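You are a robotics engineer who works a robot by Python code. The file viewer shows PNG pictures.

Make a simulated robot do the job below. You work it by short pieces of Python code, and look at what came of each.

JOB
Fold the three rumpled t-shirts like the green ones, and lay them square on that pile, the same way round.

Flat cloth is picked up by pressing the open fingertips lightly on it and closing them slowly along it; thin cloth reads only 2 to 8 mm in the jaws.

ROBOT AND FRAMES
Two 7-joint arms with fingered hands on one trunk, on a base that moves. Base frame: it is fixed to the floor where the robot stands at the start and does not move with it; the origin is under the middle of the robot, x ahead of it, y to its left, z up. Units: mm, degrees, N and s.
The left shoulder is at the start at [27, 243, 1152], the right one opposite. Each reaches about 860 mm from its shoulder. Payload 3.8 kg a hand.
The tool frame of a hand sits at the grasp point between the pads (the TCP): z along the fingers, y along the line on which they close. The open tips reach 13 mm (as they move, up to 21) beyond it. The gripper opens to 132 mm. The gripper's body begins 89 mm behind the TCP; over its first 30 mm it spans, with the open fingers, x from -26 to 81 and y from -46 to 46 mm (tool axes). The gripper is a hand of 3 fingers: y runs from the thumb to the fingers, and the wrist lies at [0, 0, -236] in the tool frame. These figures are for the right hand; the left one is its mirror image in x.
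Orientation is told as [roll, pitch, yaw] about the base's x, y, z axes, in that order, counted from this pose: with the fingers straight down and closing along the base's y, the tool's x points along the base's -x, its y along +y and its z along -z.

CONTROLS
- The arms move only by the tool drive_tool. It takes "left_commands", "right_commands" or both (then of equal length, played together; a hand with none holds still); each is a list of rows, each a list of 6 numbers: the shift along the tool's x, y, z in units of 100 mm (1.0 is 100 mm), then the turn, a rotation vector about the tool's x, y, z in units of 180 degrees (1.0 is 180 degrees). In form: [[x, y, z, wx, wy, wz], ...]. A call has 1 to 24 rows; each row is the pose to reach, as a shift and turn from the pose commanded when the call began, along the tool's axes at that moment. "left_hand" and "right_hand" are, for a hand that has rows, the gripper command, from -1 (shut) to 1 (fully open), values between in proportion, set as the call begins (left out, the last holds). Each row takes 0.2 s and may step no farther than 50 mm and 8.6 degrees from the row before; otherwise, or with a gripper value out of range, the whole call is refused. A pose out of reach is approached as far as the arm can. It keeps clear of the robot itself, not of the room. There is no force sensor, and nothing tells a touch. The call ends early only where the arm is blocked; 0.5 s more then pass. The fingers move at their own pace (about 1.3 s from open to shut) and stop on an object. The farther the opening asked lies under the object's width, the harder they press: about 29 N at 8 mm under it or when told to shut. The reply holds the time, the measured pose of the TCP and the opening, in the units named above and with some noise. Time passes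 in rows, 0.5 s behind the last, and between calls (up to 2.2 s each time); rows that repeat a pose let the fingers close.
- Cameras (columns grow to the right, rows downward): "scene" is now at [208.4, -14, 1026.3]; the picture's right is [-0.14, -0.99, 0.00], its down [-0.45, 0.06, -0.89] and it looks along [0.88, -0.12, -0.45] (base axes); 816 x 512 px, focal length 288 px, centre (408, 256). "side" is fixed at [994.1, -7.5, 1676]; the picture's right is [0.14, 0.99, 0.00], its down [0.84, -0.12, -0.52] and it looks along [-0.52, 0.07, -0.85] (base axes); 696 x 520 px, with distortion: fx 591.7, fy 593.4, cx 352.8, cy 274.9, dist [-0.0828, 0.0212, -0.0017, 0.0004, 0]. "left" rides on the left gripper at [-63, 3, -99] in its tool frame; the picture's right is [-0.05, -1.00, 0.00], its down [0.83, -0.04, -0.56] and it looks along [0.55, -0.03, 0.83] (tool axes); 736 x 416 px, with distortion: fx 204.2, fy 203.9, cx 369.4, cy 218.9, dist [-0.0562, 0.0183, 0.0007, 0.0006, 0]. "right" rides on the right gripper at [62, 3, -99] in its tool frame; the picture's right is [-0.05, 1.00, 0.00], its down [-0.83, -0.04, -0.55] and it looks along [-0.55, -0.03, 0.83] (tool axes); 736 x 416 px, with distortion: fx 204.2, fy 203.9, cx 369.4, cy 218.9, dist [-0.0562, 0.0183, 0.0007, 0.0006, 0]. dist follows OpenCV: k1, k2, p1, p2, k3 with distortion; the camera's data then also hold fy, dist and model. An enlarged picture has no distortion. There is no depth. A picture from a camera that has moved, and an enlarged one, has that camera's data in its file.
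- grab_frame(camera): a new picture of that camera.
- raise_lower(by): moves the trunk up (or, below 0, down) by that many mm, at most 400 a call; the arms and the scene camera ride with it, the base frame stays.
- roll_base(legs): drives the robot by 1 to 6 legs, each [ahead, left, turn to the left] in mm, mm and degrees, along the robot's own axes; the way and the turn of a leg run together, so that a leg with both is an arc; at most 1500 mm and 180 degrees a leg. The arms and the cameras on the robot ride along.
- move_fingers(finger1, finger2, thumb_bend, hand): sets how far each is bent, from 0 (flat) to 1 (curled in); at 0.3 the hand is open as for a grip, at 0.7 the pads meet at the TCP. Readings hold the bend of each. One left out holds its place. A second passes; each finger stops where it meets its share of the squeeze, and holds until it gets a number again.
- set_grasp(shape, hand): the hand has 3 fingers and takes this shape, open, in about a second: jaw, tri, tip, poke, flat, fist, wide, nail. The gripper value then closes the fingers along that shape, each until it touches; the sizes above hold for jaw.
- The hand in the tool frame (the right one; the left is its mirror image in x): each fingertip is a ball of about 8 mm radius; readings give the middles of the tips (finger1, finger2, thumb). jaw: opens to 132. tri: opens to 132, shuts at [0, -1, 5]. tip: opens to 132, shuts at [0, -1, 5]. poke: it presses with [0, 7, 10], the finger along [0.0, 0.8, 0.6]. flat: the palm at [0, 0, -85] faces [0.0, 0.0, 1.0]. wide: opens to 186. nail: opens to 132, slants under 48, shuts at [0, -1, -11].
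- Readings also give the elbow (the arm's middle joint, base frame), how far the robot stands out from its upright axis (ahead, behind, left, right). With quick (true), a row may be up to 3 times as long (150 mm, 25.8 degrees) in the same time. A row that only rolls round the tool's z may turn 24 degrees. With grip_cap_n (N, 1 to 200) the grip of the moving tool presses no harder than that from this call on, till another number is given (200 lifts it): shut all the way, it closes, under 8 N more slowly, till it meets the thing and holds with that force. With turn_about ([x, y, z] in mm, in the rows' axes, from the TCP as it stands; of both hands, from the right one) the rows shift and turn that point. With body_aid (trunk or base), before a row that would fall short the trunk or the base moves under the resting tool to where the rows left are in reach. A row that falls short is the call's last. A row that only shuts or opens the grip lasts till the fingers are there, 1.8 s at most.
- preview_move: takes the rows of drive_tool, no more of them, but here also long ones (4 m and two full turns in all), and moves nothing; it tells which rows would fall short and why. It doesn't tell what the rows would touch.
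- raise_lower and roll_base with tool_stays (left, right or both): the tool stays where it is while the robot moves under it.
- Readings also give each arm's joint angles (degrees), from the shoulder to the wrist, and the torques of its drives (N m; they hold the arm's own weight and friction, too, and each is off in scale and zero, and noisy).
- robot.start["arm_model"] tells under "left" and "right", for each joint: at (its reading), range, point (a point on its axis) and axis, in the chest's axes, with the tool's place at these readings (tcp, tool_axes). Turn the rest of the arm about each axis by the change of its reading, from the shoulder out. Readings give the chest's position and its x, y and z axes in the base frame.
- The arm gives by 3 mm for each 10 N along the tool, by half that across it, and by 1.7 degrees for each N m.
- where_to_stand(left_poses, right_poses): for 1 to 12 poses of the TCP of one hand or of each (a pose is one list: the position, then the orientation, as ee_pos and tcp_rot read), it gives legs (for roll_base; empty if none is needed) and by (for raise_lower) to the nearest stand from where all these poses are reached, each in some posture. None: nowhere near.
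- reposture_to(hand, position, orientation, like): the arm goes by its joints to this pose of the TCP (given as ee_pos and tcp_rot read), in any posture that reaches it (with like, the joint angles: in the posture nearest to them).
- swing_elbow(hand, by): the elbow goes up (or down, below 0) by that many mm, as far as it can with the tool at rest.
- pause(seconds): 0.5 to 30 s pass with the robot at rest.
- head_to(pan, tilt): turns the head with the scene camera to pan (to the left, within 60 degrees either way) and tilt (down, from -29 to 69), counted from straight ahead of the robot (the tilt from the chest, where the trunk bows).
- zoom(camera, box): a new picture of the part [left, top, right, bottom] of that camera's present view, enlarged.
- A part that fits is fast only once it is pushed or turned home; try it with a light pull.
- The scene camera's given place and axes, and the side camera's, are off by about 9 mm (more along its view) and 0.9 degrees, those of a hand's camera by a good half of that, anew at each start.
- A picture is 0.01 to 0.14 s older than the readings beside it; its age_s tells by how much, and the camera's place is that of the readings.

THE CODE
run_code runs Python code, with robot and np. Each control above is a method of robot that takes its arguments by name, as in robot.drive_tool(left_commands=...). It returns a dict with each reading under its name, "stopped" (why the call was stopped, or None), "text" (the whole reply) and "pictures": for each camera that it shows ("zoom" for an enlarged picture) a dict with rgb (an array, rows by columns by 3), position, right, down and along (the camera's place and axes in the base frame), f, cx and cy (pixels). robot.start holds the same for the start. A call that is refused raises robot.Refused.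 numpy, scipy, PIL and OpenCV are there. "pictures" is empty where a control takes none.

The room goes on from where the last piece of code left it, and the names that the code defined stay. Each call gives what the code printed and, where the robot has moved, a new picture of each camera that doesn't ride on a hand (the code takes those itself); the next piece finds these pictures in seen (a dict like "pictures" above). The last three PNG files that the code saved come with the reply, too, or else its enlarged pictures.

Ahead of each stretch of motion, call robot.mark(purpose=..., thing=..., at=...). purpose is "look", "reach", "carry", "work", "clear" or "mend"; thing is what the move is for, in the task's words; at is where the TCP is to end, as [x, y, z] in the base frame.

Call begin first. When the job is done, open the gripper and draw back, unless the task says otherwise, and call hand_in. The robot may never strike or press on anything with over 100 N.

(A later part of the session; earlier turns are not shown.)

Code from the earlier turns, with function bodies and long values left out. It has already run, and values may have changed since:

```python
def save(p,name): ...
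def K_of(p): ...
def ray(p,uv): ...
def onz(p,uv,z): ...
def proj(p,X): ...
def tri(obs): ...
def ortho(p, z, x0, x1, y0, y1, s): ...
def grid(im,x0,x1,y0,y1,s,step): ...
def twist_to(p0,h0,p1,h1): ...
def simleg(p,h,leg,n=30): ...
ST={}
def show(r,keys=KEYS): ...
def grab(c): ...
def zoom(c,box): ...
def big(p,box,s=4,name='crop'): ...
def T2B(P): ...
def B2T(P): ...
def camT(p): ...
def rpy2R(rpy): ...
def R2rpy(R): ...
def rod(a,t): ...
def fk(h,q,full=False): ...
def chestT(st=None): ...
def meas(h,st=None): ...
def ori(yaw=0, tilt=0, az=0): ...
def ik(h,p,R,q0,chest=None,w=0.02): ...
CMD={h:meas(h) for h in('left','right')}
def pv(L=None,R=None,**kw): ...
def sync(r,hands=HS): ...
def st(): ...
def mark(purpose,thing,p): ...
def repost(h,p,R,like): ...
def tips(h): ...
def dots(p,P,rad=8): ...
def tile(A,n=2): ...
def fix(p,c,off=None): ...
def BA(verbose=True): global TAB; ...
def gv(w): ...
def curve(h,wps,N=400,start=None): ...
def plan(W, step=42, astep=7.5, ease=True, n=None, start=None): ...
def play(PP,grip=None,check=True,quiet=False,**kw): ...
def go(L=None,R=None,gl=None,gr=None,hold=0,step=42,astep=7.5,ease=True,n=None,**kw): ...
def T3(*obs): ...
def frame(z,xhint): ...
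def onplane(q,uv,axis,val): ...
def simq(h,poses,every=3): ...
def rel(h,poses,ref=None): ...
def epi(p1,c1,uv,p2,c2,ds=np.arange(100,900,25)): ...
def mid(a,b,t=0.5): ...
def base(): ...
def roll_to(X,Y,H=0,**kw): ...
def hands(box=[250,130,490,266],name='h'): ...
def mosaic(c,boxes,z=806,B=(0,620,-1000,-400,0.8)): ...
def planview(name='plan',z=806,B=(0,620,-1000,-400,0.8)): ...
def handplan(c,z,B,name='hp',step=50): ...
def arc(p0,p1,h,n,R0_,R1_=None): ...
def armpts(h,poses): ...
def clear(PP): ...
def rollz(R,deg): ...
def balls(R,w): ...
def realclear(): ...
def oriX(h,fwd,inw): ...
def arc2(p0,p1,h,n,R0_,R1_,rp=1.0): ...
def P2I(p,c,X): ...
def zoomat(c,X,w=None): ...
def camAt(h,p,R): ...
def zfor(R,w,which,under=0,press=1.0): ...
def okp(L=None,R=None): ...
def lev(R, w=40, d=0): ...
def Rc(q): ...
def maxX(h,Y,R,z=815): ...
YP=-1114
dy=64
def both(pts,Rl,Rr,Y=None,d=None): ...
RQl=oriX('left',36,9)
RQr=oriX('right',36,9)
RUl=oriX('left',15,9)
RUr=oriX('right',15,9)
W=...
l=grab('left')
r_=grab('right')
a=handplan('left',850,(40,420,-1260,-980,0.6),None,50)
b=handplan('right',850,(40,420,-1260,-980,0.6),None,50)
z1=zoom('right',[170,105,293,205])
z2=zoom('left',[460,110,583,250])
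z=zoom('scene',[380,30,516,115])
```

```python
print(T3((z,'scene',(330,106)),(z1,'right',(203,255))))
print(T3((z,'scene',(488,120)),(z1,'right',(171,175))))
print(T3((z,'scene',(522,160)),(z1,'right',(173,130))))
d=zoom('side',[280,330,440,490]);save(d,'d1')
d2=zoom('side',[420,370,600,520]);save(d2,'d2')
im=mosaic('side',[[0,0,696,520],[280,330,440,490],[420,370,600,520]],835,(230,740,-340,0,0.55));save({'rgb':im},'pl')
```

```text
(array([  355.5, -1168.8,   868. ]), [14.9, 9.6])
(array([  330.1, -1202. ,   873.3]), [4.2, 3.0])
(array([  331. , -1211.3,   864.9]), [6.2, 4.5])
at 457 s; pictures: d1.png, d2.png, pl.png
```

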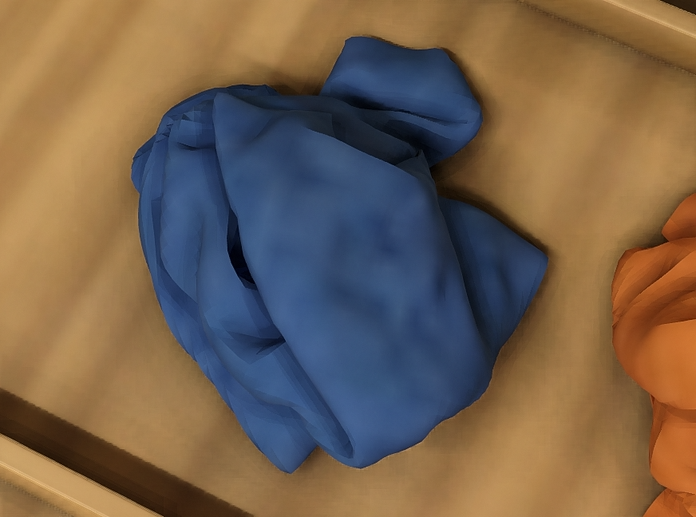

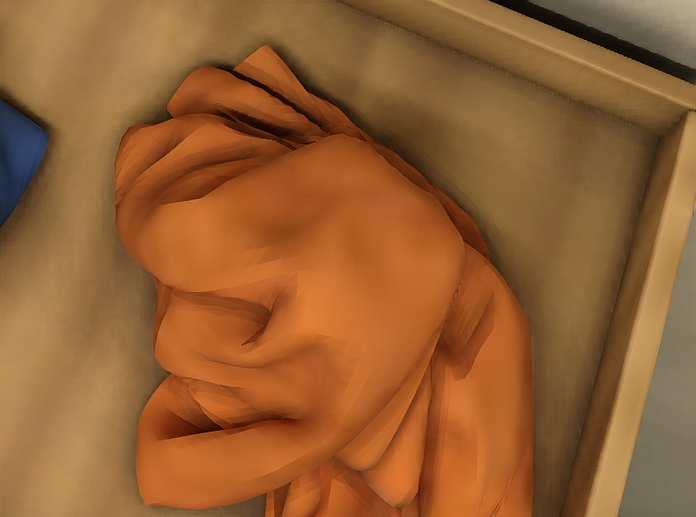

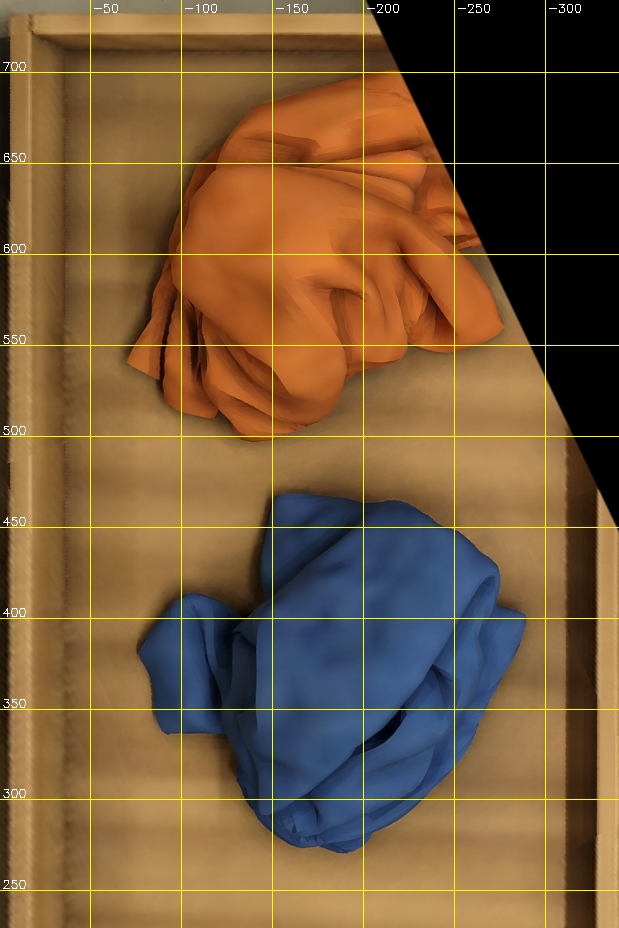

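```python
print(B2T(ST['left_elbow']),B2T(ST['right_elbow']))
mark('reach','blue t-shirt',(375,-120,830))
roll_to(-240,-450,15)
r=robot.head_to(pan=16,tilt=32);sync(r,())
z=zoomat('scene',(370,-190,850),230);save(z,'z')
l=grab('left');r_=grab('right')
save({'rgb':np.vstack([l['rgb'],r_['rgb']])},'lr')
```

```text
[ -42.6 -679.9 1170.9] [  -21.  -1536.   1254.7]
[]
left [ 113.2 -226.   945.4] err [0. 0. 0.] z [ 0.3 -0.1 -0.9] w 38.8 q [  85.   64.  -65.  132. -104.   79.   86.]
right [ 165.9 -416.3  944.4] err [0. 0. 0.] z [ 0.2  0.2 -0.9] w 40.5 q [ 108.   61.  -91.  130. -102.   64.   95.]
t 463.4 base [-251.9 -442.7] 15.5 chest [-243.3 -443.7 1162.4] stopped None
at 465 s; pictures: scene, side, z.png, lr.png
```

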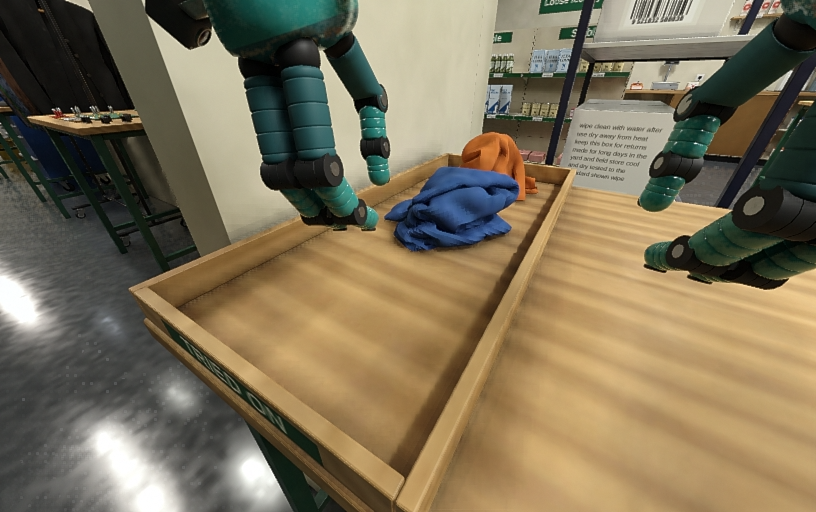

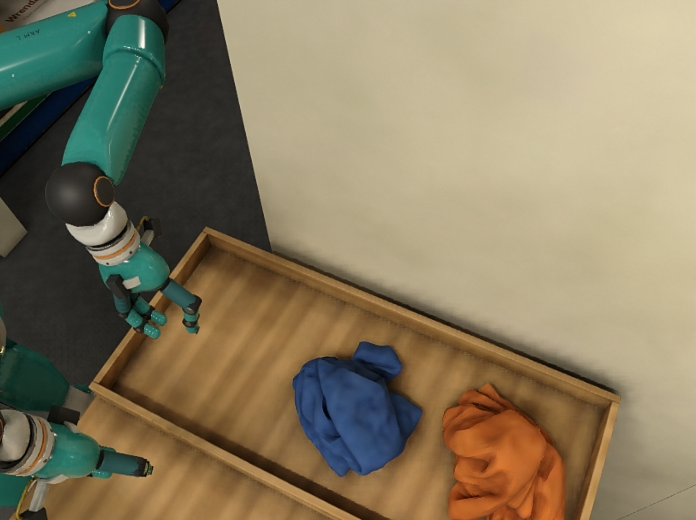

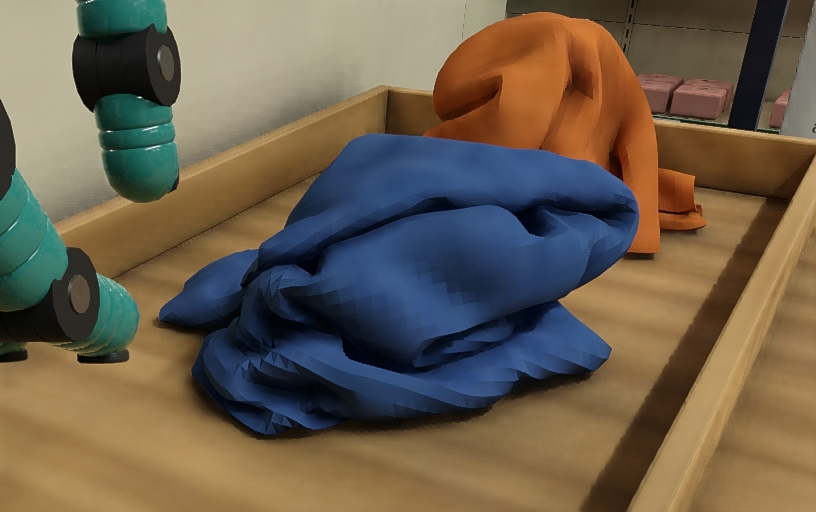

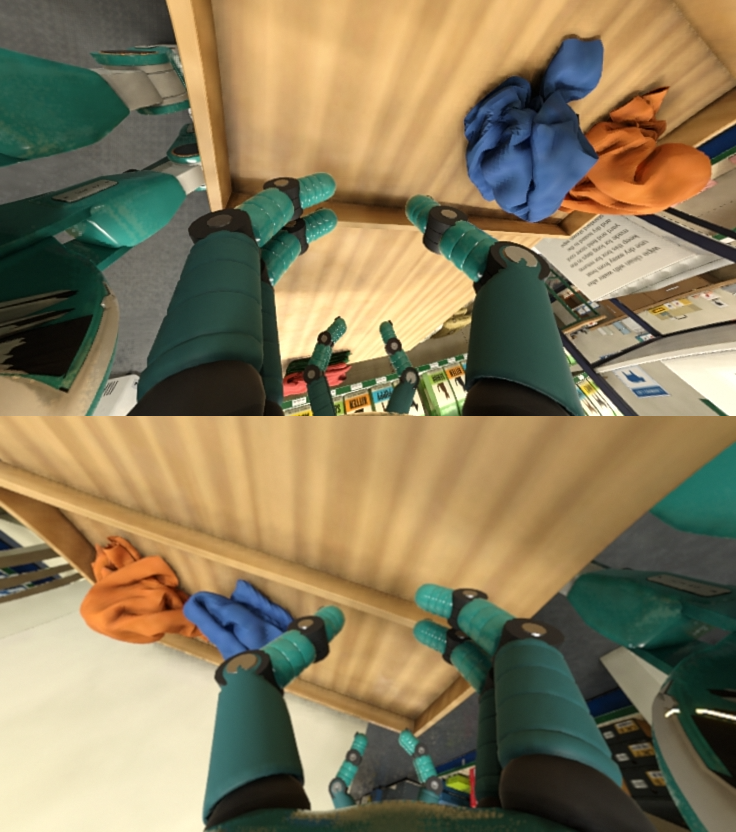

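```python
print(B2T(ST['left_elbow']))
zl=zoom('left',[440,20,640,235]);save(zl,'zl')
zr=zoom('right',[170,150,310,250]);save(zr,'zr')
zs=zoom('scene',[378,160,522,256]);save(zs,'zs')
```

```text
[ -83.8   65.4 1170.6]
at 465 s; pictures: zl.png, zr.png, zs.png
```

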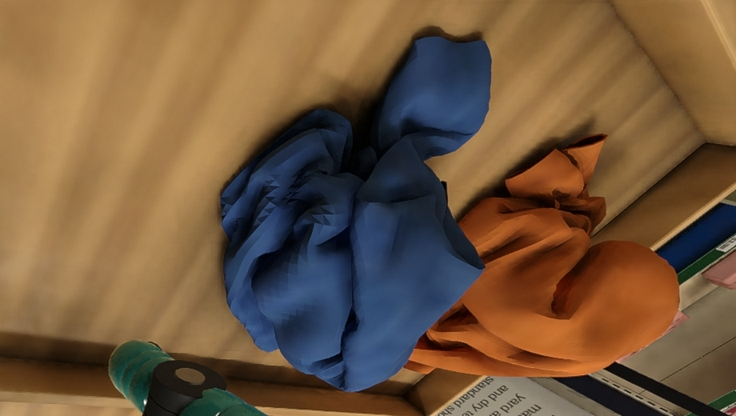

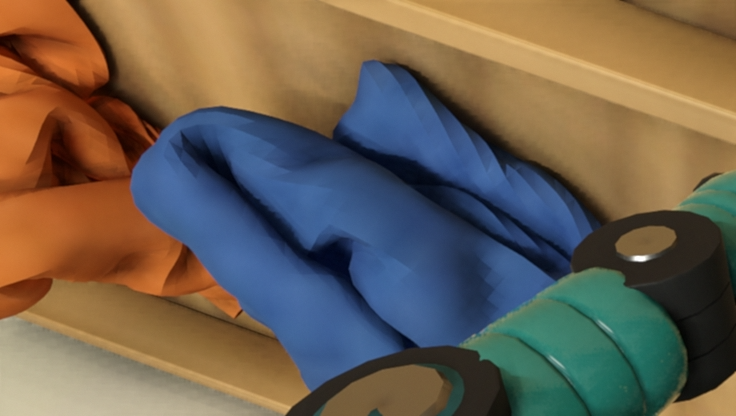

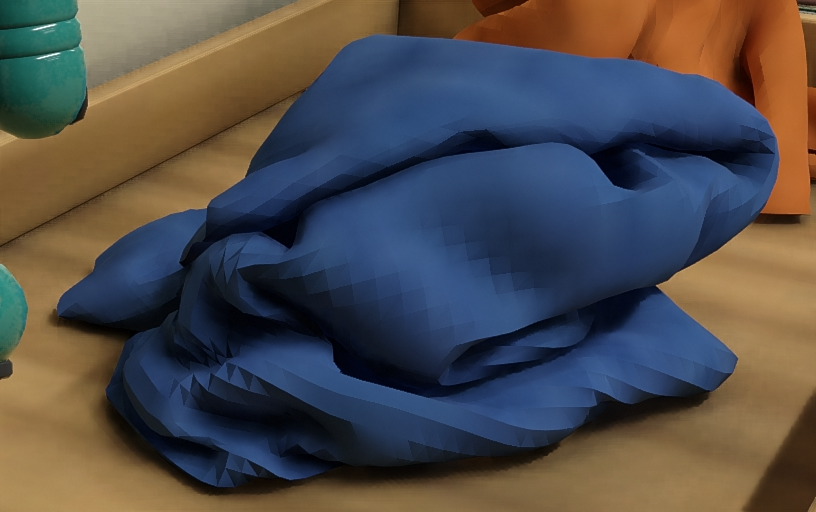

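```python
print(T3((zl,'left',(418,38)),(d,'side',(348,40))),T3((zl,'left',(483,42)),(d,'side',(440,48))))
Rb=lev(ori(5,28,15),44,0)
W=[((215,-185,950),mid(CMD['left'][1],Rb,.55)),((305,-125,930),Rb),((345,-100,885),Rb)]
PP=plan({'left':W},astep=8.2)
A=armpts('left',PP['left']+[(np.array([365,-92,818.]),Rb)])
print([ (int(a[0][0]),int(a[0][1]),int(a[a[:,0]>70][:,1].max())) for a in A])
print(okp(L=PP['left']+[(np.array([365,-92,818.]),Rb)]))
```

```text
(array([331.8, -78.5, 805. ]), [1.0, 0.5]) (array([376.3, -64.8, 808. ]), [1.6, 1.2])
[(-80, 61, -153), (-73, 56, -150), (-67, 52, -147), (-62, 47, -146), (-57, 43, -144), (-53, 40, -144), (-49, 36, -135), (-46, 33, -134), (-44, 31, -131), (-42, 30, -96), (-41, 29, -92), (-40, 28, -87), (-39, 27, -82), (-35, 24, -76), (-26, 14, -50), (-20, 7, -50), (-7, -15, -60)]
True
at 465 s; pictures: scene, side
```

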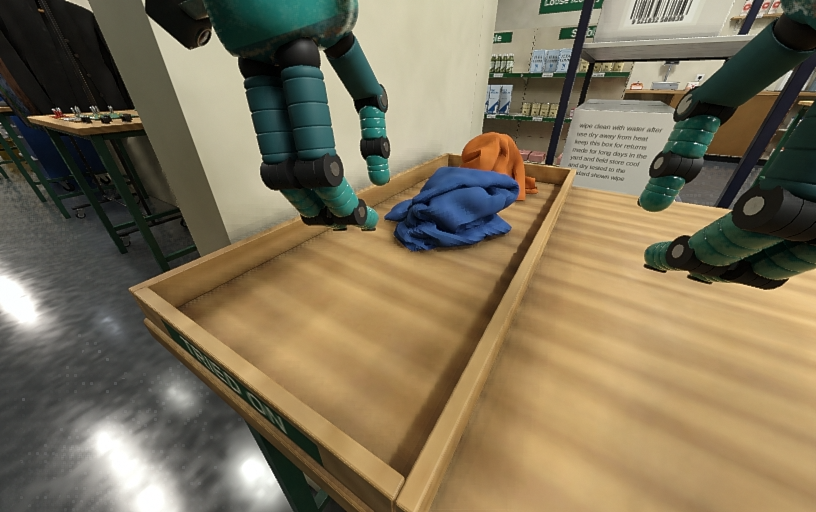

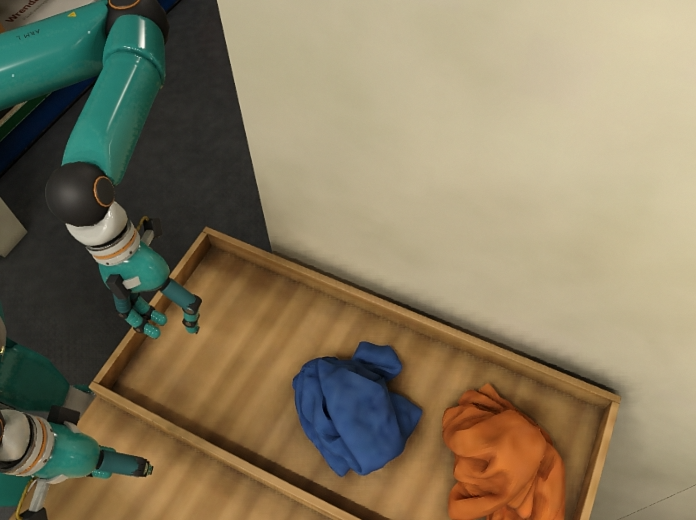

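```python
Rb=lev(ori(15,28,25),44,0);print(balls(Rb,44).round())
W=[((215,-195,950),mid(CMD['left'][1],Rb,.55)),((300,-135,925),Rb),((335,-105,880),Rb)]
go(L=W,gl=46,astep=8.2)
print(B2T(ST['left_elbow']))
zl=zoom('left',[230,60,510,300]);save(zl,'zl')
handplan('left',815,(280,480,-200,-10,0.35),'a',20)
```

```text
[[-15.  28.  -7.]
 [  6.  32.   4.]
 [  9. -29.  -7.]]
left [ 334.8 -103.6  879.8] err [-0.2  1.4 -0.2] z [ 0.4  0.2 -0.9] w 44.5 q [  92.   48.  -84.   82. -116.   65.  -31.]
right [ 164.6 -415.6  945.5] err [-1.2  0.6  1.1] z [ 0.2  0.2 -0.9] w 40.5 q [ 108.   61.  -91.  130. -102.   64.   95.]
t 468.0 base [-251.9 -442.4] 15.5 chest [-243.7 -444.4 1162.2] stopped None
[ -12.2   -0.1 1159.2]
at 468 s; pictures: scene, side, zl.png, a.png
```

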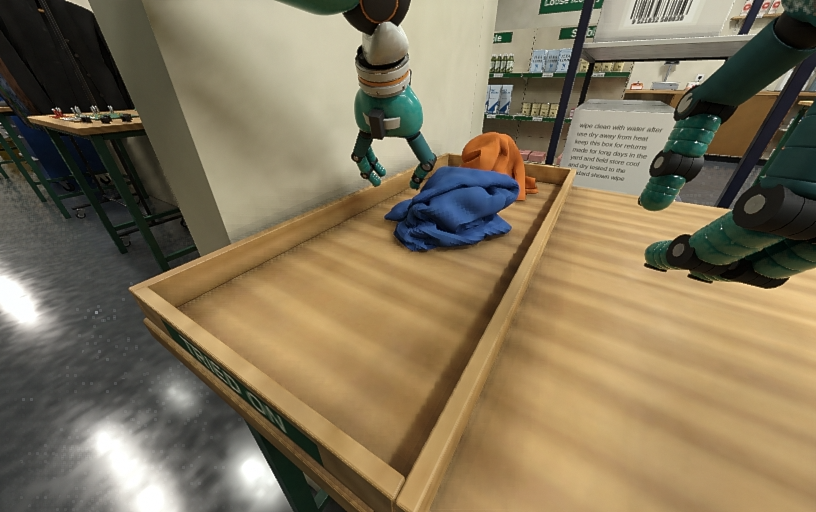

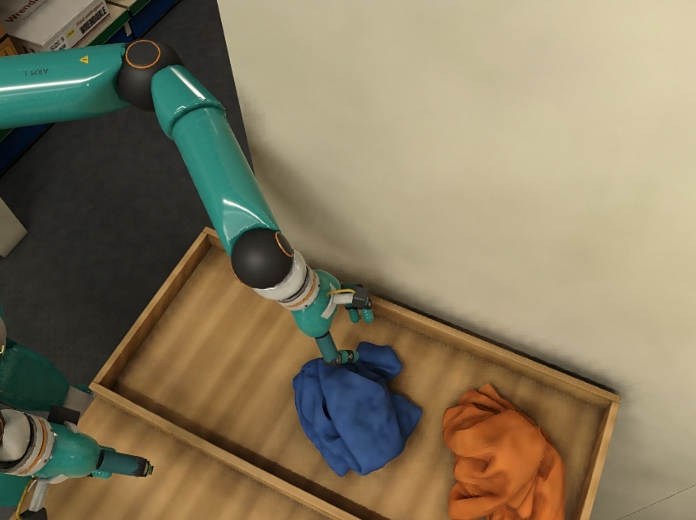

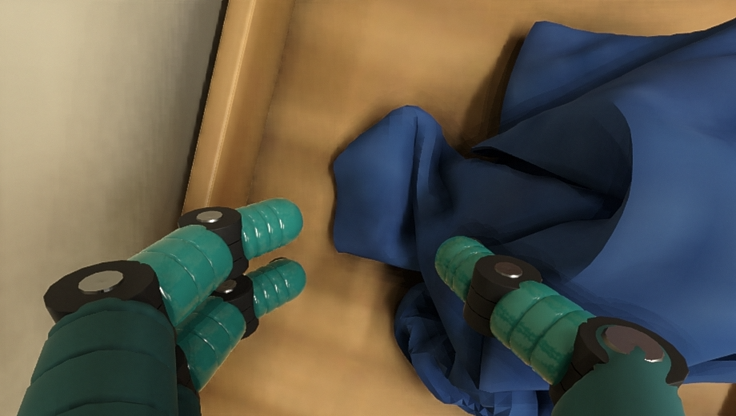

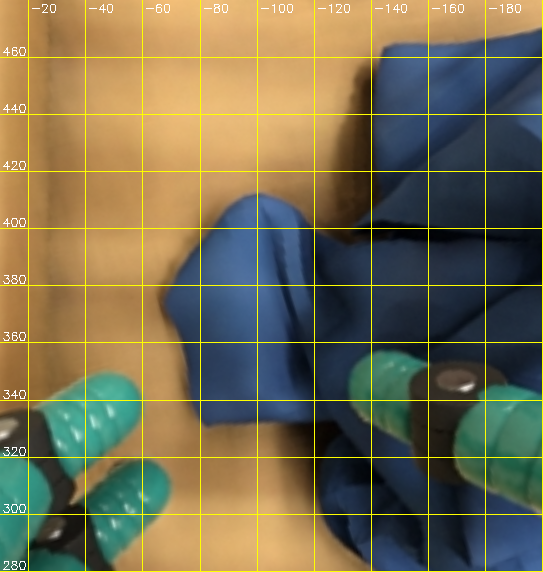

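```python
zb=zfor(Rb,46,'all',under=2)+1;print(zb)
mark('reach','sleeve of the blue t-shirt',(358,-92,819))
go(L=[((350,-88,845),Rb),((355,-86,zb),Rb)],step=22,quiet=True)
go(L=[((358,-92,zb+2),Rb)],gl=0,n=3,hold=4,grip_cap_n=7)
print(B2T(ST['left_elbow']))
z0=zoom('left',[250,130,490,266]);save(z0,'z0')
mark('carry','blue t-shirt',(150,-560,1500))
go(L=[((354,-100,850),Rb),((345,-118,900),Rb)],gl=0,step=22,grip_cap_n=14)
z1=zoom('left',[200,100,540,340]);save(z1,'z1')
zs=zoom('scene',[340,120,540,260]);save(zs,'zs')
```

```text
817.4112503084964
left [356.9 -91.2 821.1] err [-1.1  0.8  1.7] z [ 0.4  0.2 -0.9] w 0.0 q [  88.   42.  -85.   69. -118.   58.  -35.]
right [ 164.7 -415.7  945.6] err [-1.2  0.5  1.2] z [ 0.2  0.2 -0.9] w 40.5 q [ 108.   61.  -91.  130. -102.   64.   95.]
t 471.8 base [-251.9 -442.4] 15.5 chest [-243.9 -444.5 1162.2] stopped None
[  -2.4  -21.2 1121.4]
left [ 345.1 -116.8  901.3] err [0.1 1.2 1.3] z [ 0.4  0.2 -0.9] w 0.0 q [  94.   46.  -82.   80. -115.   68.  -32.]
right [ 164.7 -415.7  945.3] err [-1.2  0.5  0.9] z [ 0.2  0.2 -0.9] w 40.5 q [ 108.   61.  -91.  130. -102.   64.   95.]
t 474.0 base [-251.9 -442.4] 15.5 chest [-243.7 -444.4 1162.1] stopped None
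at 474 s; pictures: scene, side, z0.png, z1.png, zs.png
```

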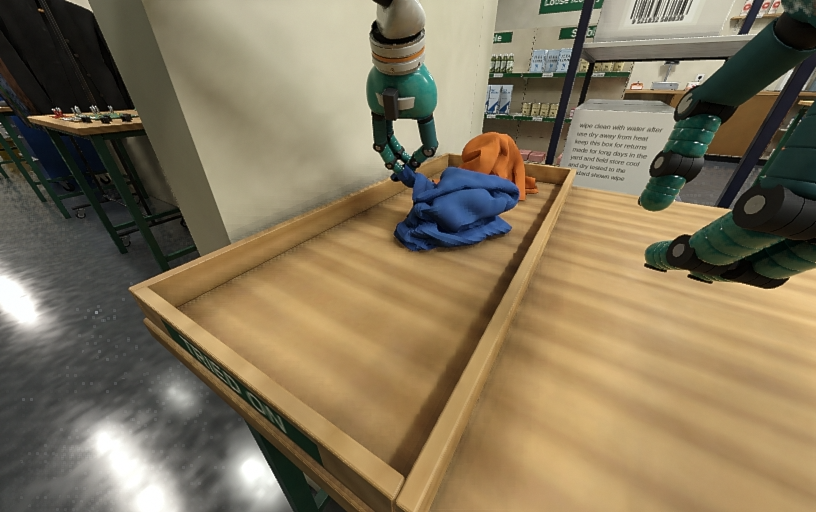

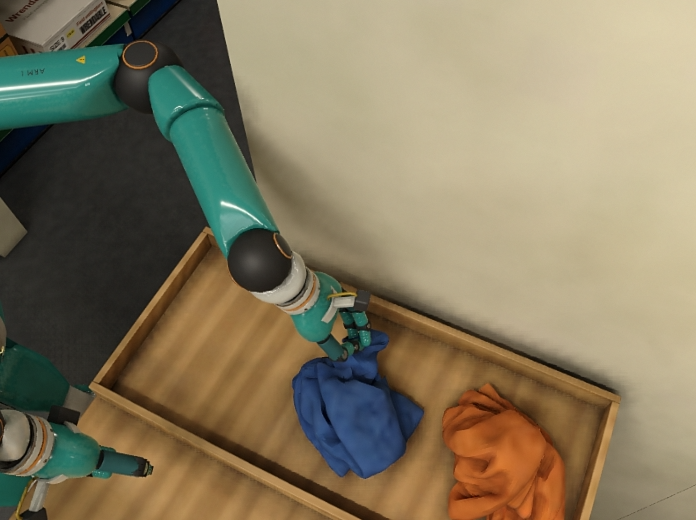

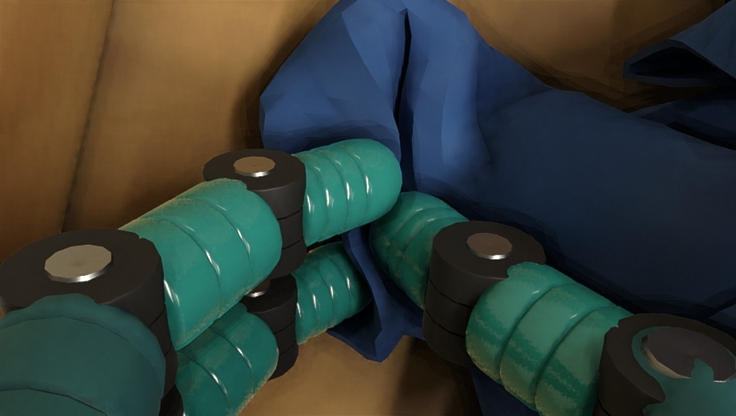

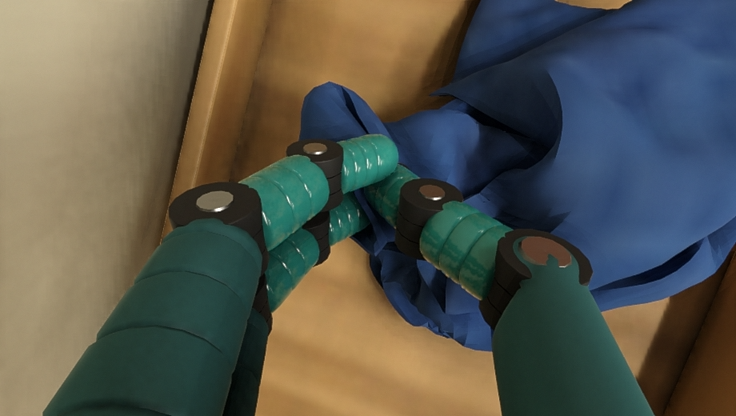

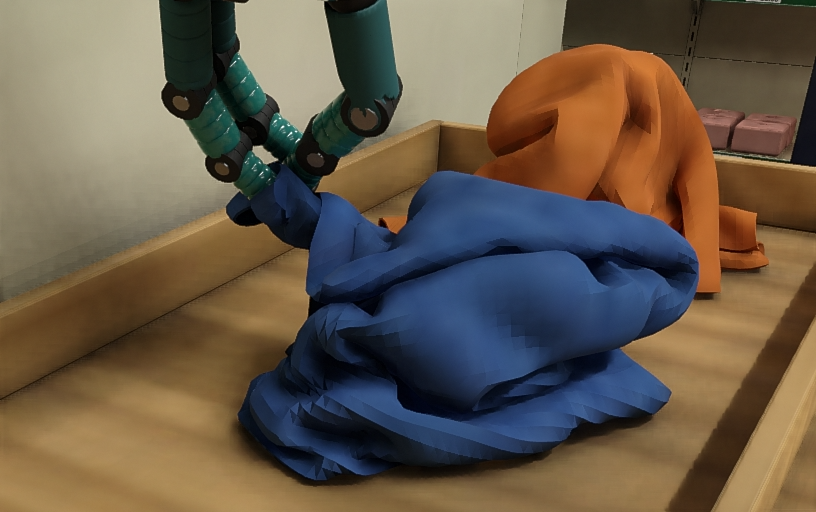

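```python
Rup=ori(0,72,0)
Rrr=ori(180,55,25)
Ls=[((322,-160,1050),mid(Rb,Rup,.3)),((285,-220,1280),mid(Rb,Rup,.7)),((240,-290,1490),Rup)]
pr,Rr=CMD['right']
Rs=[((155,-470,955),mid(Rr,Rrr,.35)),((150,-530,970),mid(Rr,Rrr,.75)),((150,-570,985),Rrr)]
PP=plan({'left':Ls,'right':Rs},step=40);clear(PP)
A=armpts('left',PP['left']);print([ (int(a[0][0]),int(a[0][1]),int(a[a[:,0]>70][:,1].max())) for a in A])
play(PP)
zs=zoom('scene',[250,0,700,282]);save(zs,'zs')
r_=grab('right');save(r_,'r')
```

```text
arm axis distance [303, 312, 323, 334, 346, 360, 376, 394, 413, 432, 444, 457, 471, 486, 502, 520, 529]
[(-9, -4, -75), (-17, 4, -73), (-25, 10, -73), (-32, 15, -103), (-39, 18, -106), (-45, 19, -141), (-51, 19, -146), (-56, 17, -151), (-60, 14, -191), (-65, 11, -197), (-68, 5, -223), (-70, -2, -234), (-72, -11, -245), (-74, -22, -258), (-76, -34, -270), (-78, -48, -283), (-79, -56, -290)]
Traceback (most recent call last):
  File "code175", line 8, in <module>
    play(PP)
    ~~~~^^^^
  File "code18", line 30, in play
    if 'fall short' in t: raise RuntimeError(t)
                          ^^^^^^^^^^^^^^^^^^^^^
RuntimeError: right hand would fall short: row 5, 6, 7, 8, 9, 10, 11, 12, 13, 14, 15, 16, 17 (row 5: joint 4 at its end (1 is at the shoulder); short by 13.0 mm and 7.0 degrees; the last pose is in reach with the trunk moved by -300.0 mm; with body_aid the robot looks for a place from which the rows are in reach)
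left fingertips at the last pose, as now bent (base frame): [[730.0, -135.0, 1501.0], [723.0, -136.0, 1477.0], [734.0, -141.0, 1489.0]]
right fingertips at the last pose, as now bent (base frame): [[939.0, -372.0, 982.0], [927.0, -383.0, 965.0], [884.0, -357.0, 994.0]]
at 474 s; pictures: scene, side
```

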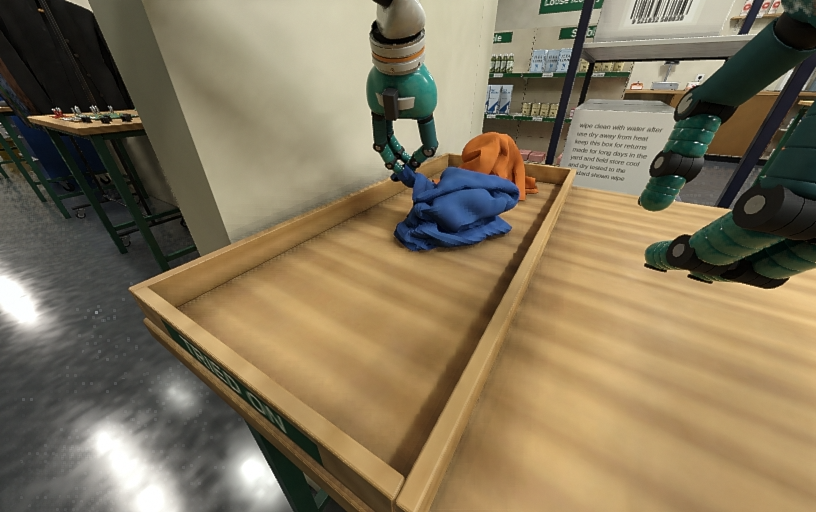

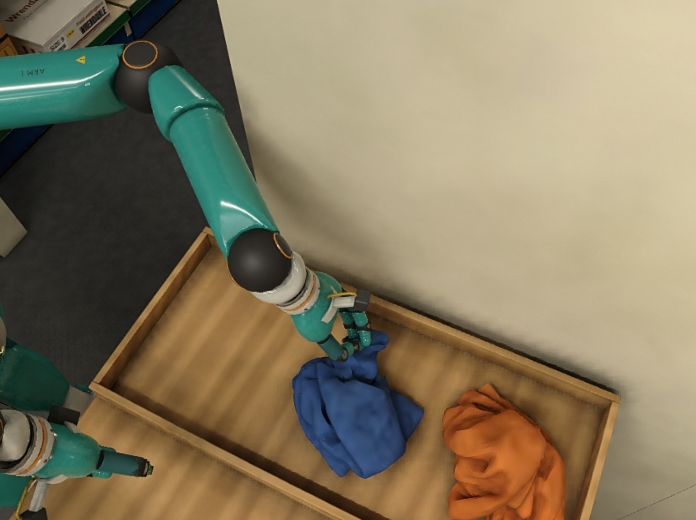

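```python
Rrr=ori(235,55,55)
Rs=[((190,-460,955),mid(Rr,Rrr,.35)),((215,-500,970),mid(Rr,Rrr,.75)),((235,-520,985),Rrr)]
PP=plan({'left':Ls,'right':Rs},step=40);print(len(PP['left']))
play(PP)
zs=zoom('scene',[250,0,700,282]);save(zs,'zs')
r_=grab('right');save(r_,'r')
```

```text
20
Traceback (most recent call last):
  File "code176", line 4, in <module>
    play(PP)
    ~~~~^^^^
  File "code18", line 30, in play
    if 'fall short' in t: raise RuntimeError(t)
                          ^^^^^^^^^^^^^^^^^^^^^
RuntimeError: right hand would fall short: row 10, 11, 12, 13, 14, 15 (row 10: joint 4, 6 at its end (1 is at the shoulder); short by 4.0 mm and 4.0 degrees; another posture of the arm reaches the last pose; with body_aid the robot looks for a place from which the rows are in reach)
left fingertips at the last pose, as now bent (base frame): [[730.0, -135.0, 1501.0], [723.0, -136.0, 1477.0], [734.0, -141.0, 1489.0]]
right fingertips at the last pose, as now bent (base frame): [[935.0, -252.0, 993.0], [941.0, -265.0, 973.0], [885.0, -280.0, 984.0]]
at 474 s; pictures: scene, side
```

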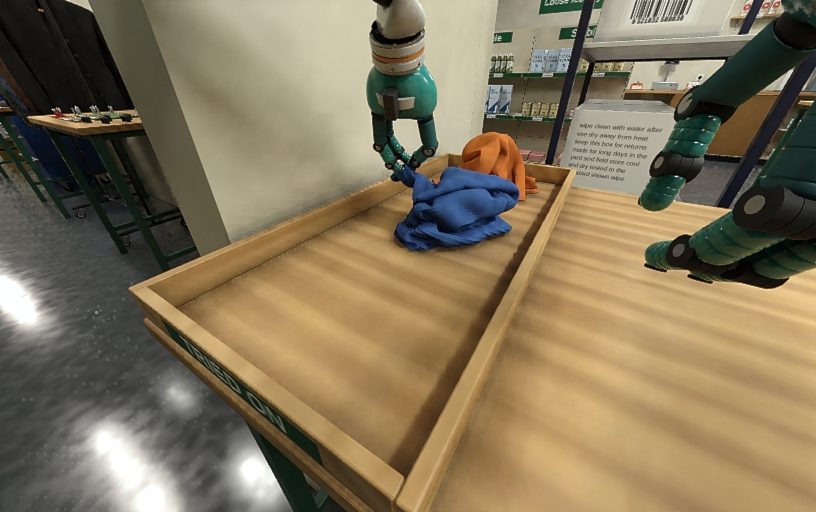

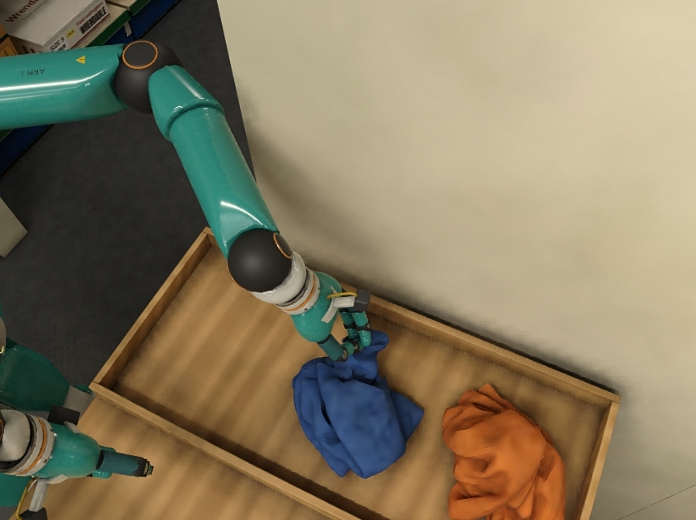

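```python
for Rrr,pe in ((ori(205,40,45),(270,-520,960)),(ori(190,30,40),(250,-520,960)),(ori(160,20,40),(230,-520,960))):
    Rs=[(pr+(np.array(pe)-pr)*t,mid(Rr,Rrr,t2)) for t,t2 in((.45,.3),(.85,.7),(1,1))]
    PP=plan({'left':Ls,'right':Rs},step=40)
    if okp(PP['left'],PP['right']): break
print(pe,len(PP['left']))
play(PP)
zs=zoom('scene',[250,0,700,282]);save(zs,'zs')
r_=grab('right');save(r_,'r')
```

```text
(270, -520, 960) 17
left [ 239.1 -290.7 1490. ] err [-0.9 -0.7  0. ] z [ 0.9 -0.  -0.3] w 0.0 q [ 138.   53.  -58.   92. -110.   84.  -32.]
right [ 268.2 -519.3  959.6] err [-1.8  0.7 -0.4] z [ 0.5  0.5 -0.8] w 40.5 q [ 105.   89. -105.  132. -126.   36.  -12.]
t 478.6 base [-251.9 -442.4] 15.5 chest [-246.4 -444.3 1165.9] stopped None
at 480 s; pictures: scene, side, zs.png, r.png
```

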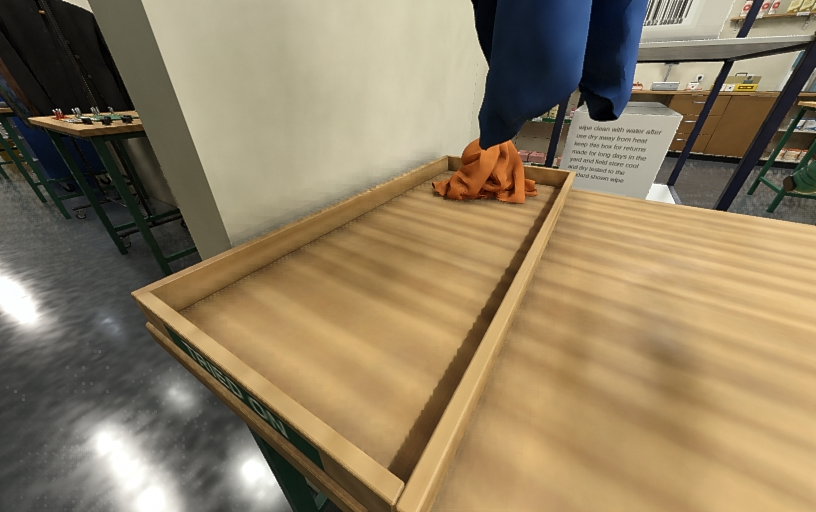

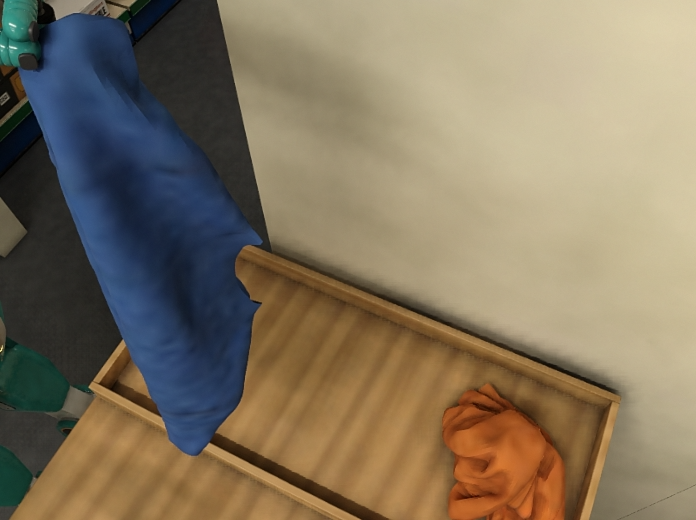

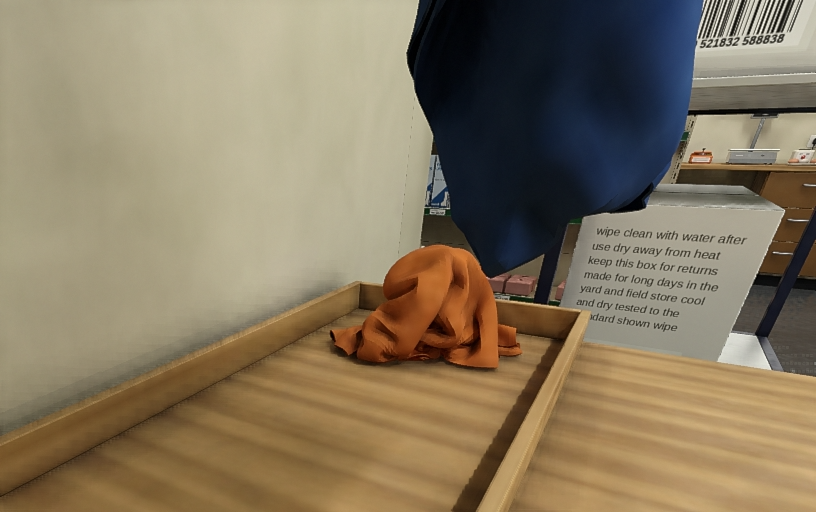

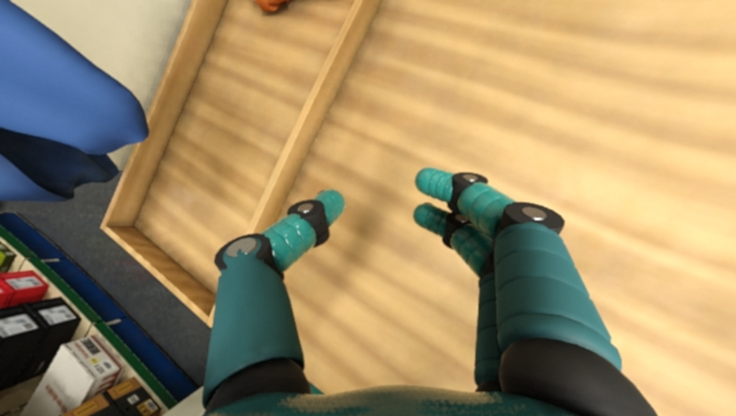

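```python
d=grab('side');save(d,'d')
d1=zoom('side',[160,200,360,350]);save(d1,'d1')
l=grab('left');save(l,'l')
```

```text
at 484 s; pictures: d.png, d1.png, l.png
```

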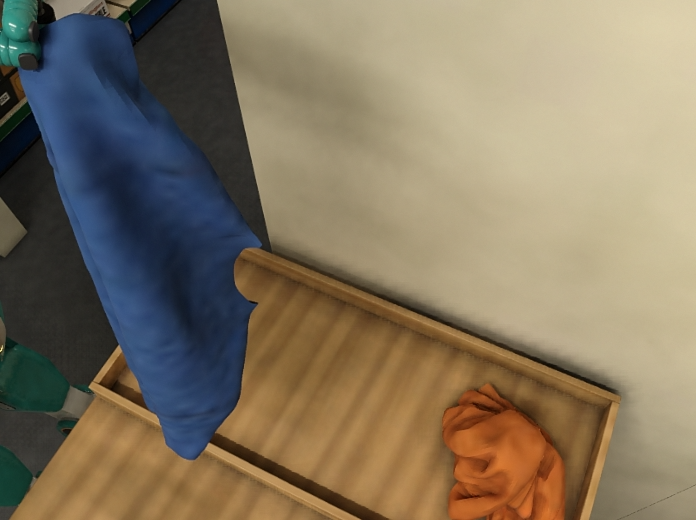

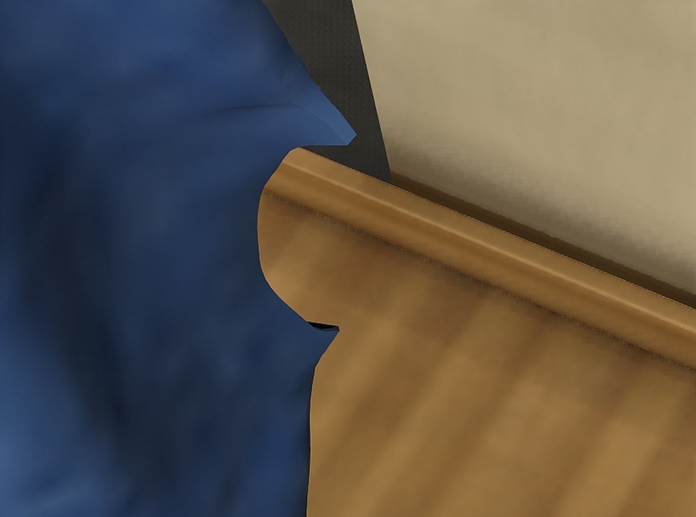

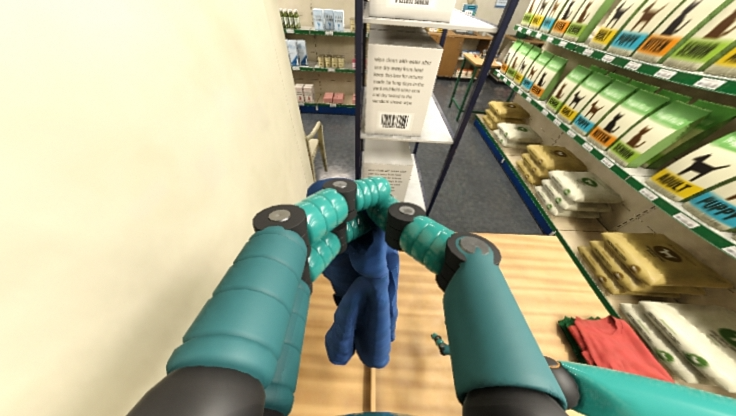

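```python
def enh(p,lo=1,hi=99,mask=None):
    a=p['rgb'].astype(float);g=a.sum(2)
    m=mask(a) if mask else np.ones(g.shape,bool)
    l,h=np.percentile(g[m],[lo,hi]);v=np.clip((g-l)/(h-l),0,1)**0.7
    o=(np.dstack([v,v,v])*255);o[~m]=a[~m]*0.5
    return {'rgb':o.astype(np.uint8)}
blue=lambda a:(a[...,2]>a[...,0]*1.3)
d1=zoom('side',[170,215,290,325]);save(d1,'d1');save(enh(d1,mask=blue),'d2')
```

```text
at 484 s; pictures: d1.png, d2.png
```

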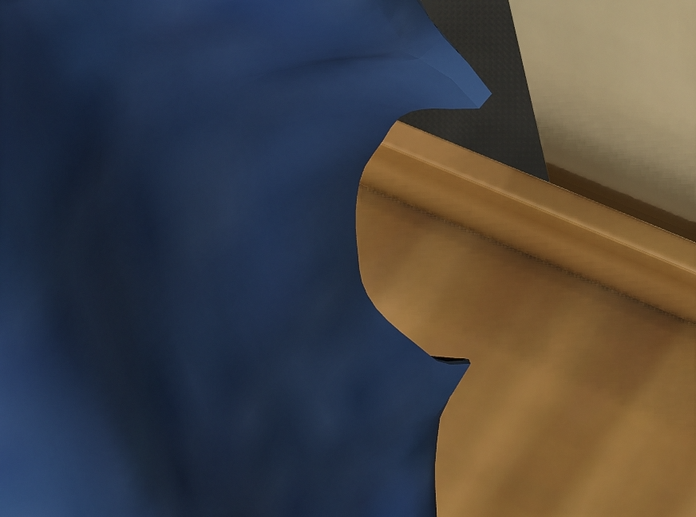

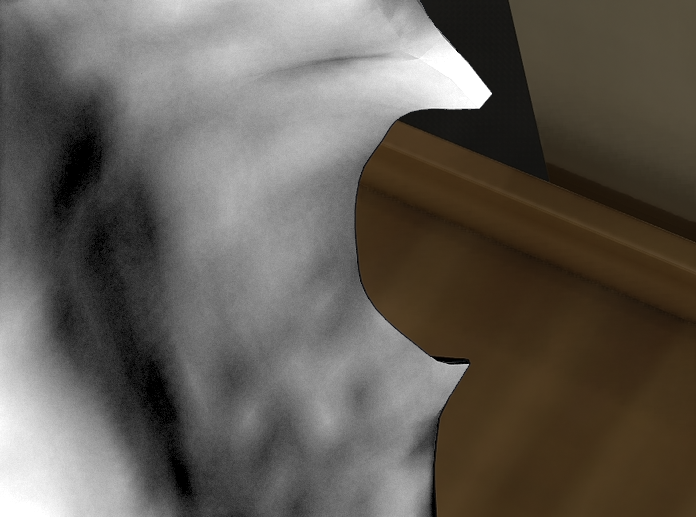

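```python
print(fix(grab('scene'),'scene')['along'])
mark('carry','blue t-shirt',(240,-660,1440))
roll_to(-350,-690,0)
r=robot.head_to(pan=0,tilt=-22);sync(r,())
print(fix(grab('scene'),'scene')['along'],CMD['left'][0],CMD['right'][0])
RLh=ori(-50,80,-50);RRh=ori(230,85,50)
pl,Rl=CMD['left'];pr,Rr=CMD['right']
Ls=[((200,-665,1470),mid(Rl,RLh,.5)),((235,-650,1445),RLh)]
Rs=[((175,-900,1200),mid(Rr,RRh,.5)),((190,-830,1405),RRh)]
PP=plan({'left':Ls,'right':Rs});clear(PP);print(okp(PP['left'],PP['right']));simq('left',PP['left'],20);simq('right',PP['right'],4)
```

```text
[ 0.7  0.5 -0.5]
[]
left [ 166.5 -676.6 1490.2] err [0. 0. 0.] z [ 0.9 -0.3 -0.3] w 0.0 q [ 138.   54.  -58.   92. -110.   84.  -32.]
right [ 134.2 -905.2  960.4] err [0. 0. 0.] z [ 0.6  0.3 -0.8] w 40.5 q [ 105.   89. -105.  132. -126.   36.  -12.]
t 487.3 base [-341.7 -695.6] -0.2 chest [-341.6 -693.7 1166.7] stopped None
[1. 0. 0.] [ 166.5 -676.6 1490.2] [ 134.2 -905.2  960.4]
arm axis distance [472, 443, 415, 390, 367, 348, 332, 318, 288, 257, 227, 200, 189]
True
l 0 [ 137.   54.  -58.   93. -110.   82.  -33.] 0
l 12 [110.  62. -43.  88. -86.  50. -78.] 0
r 0 [ 107.   90. -105.  132. -124.   35.  -16.] 0
r 4 [ 122.  100. -102.  128.  -96.   28.  -47.] 0
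r 8 [128. 100. -94. 117. -64.  24. -82.] 0
r 12 [ 128.   91.  -83.  106.  -47.   22. -102.] 0
at 490 s; pictures: scene, side
```

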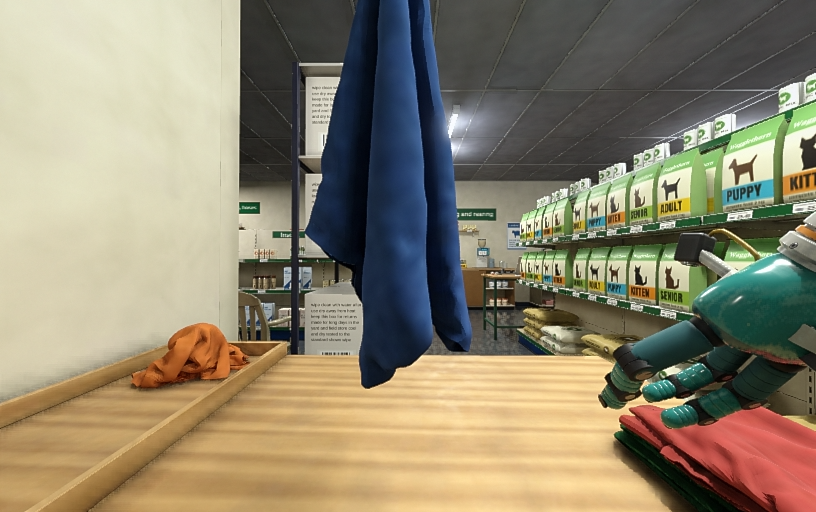

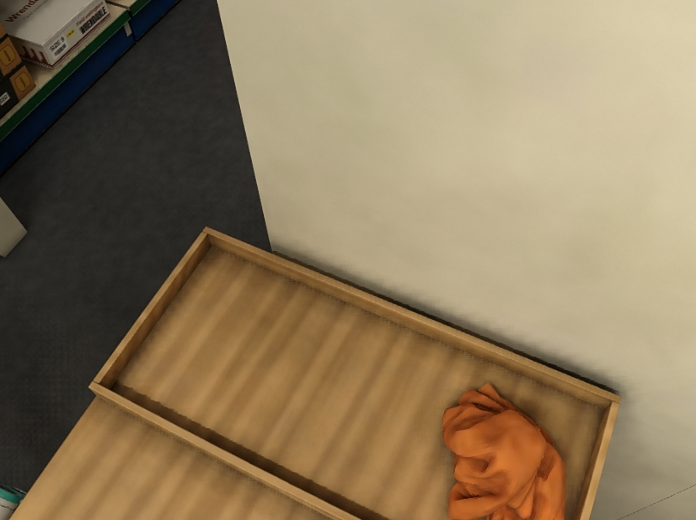

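```python
RLh=ori(-68,70,-68);RRh=ori(250,88,70)
Ls=[((205,-670,1460),mid(Rl,RLh,.5)),((240,-665,1420),RLh)]
Rs=[((210,-900,1170),mid(Rr,RRh,.55)),((235,-830,1370),RRh)]
PP=plan({'left':Ls,'right':Rs});clear(PP);print(okp(PP['left'],PP['right']));simq('left',PP['left'],20);simq('right',PP['right'],4)
mark('reach','sleeve of the blue t-shirt',(270,-720,1385))
play(PP,{'right':60})
robot.pause(seconds=0.8)
zs=zoom('scene',[310,0,560,157]);save(zs,'zs')
l=grab('left');r_=grab('right')
save({'rgb':np.vstack([l['rgb'],r_['rgb']])},'lr')
```

```text
arm axis distance [473, 445, 418, 394, 372, 354, 335, 298, 260, 222, 187, 172]
True
l 0 [ 137.   54.  -57.   92. -109.   82.  -34.] 0
l 11 [ 111.   51.  -37.   66.  -67.   69. -108.] 0
r 0 [ 107.   90. -105.  131. -123.   33.  -18.] 0
r 4 [ 111.   96.  -98.  116.  -52.   19. -100.] 0
r 8 [ 100.   88.  -70.   95.  -17.   36. -141.] 0
r 11 [ 102.   77.  -62.   82.  -13.   44. -148.] 0
left [ 239.5 -666.3 1419.2] err [-0.5 -1.3 -0.8] z [ 0.3 -0.9 -0.3] w 0.0 q [ 110.   51.  -37.   65.  -67.   69. -109.]
right [ 234.3 -829.5 1371.2] err [-0.7  0.5  1.2] z [ 0.3  0.9 -0. ] w 59.9 q [ 101.   76.  -60.   81.  -16.   45. -146.]
t 496.2 base [-341.7 -695.6] -0.2 chest [-343.  -693.9 1168.5] stopped None
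at 497 s; pictures: scene, side, zs.png, lr.png
```

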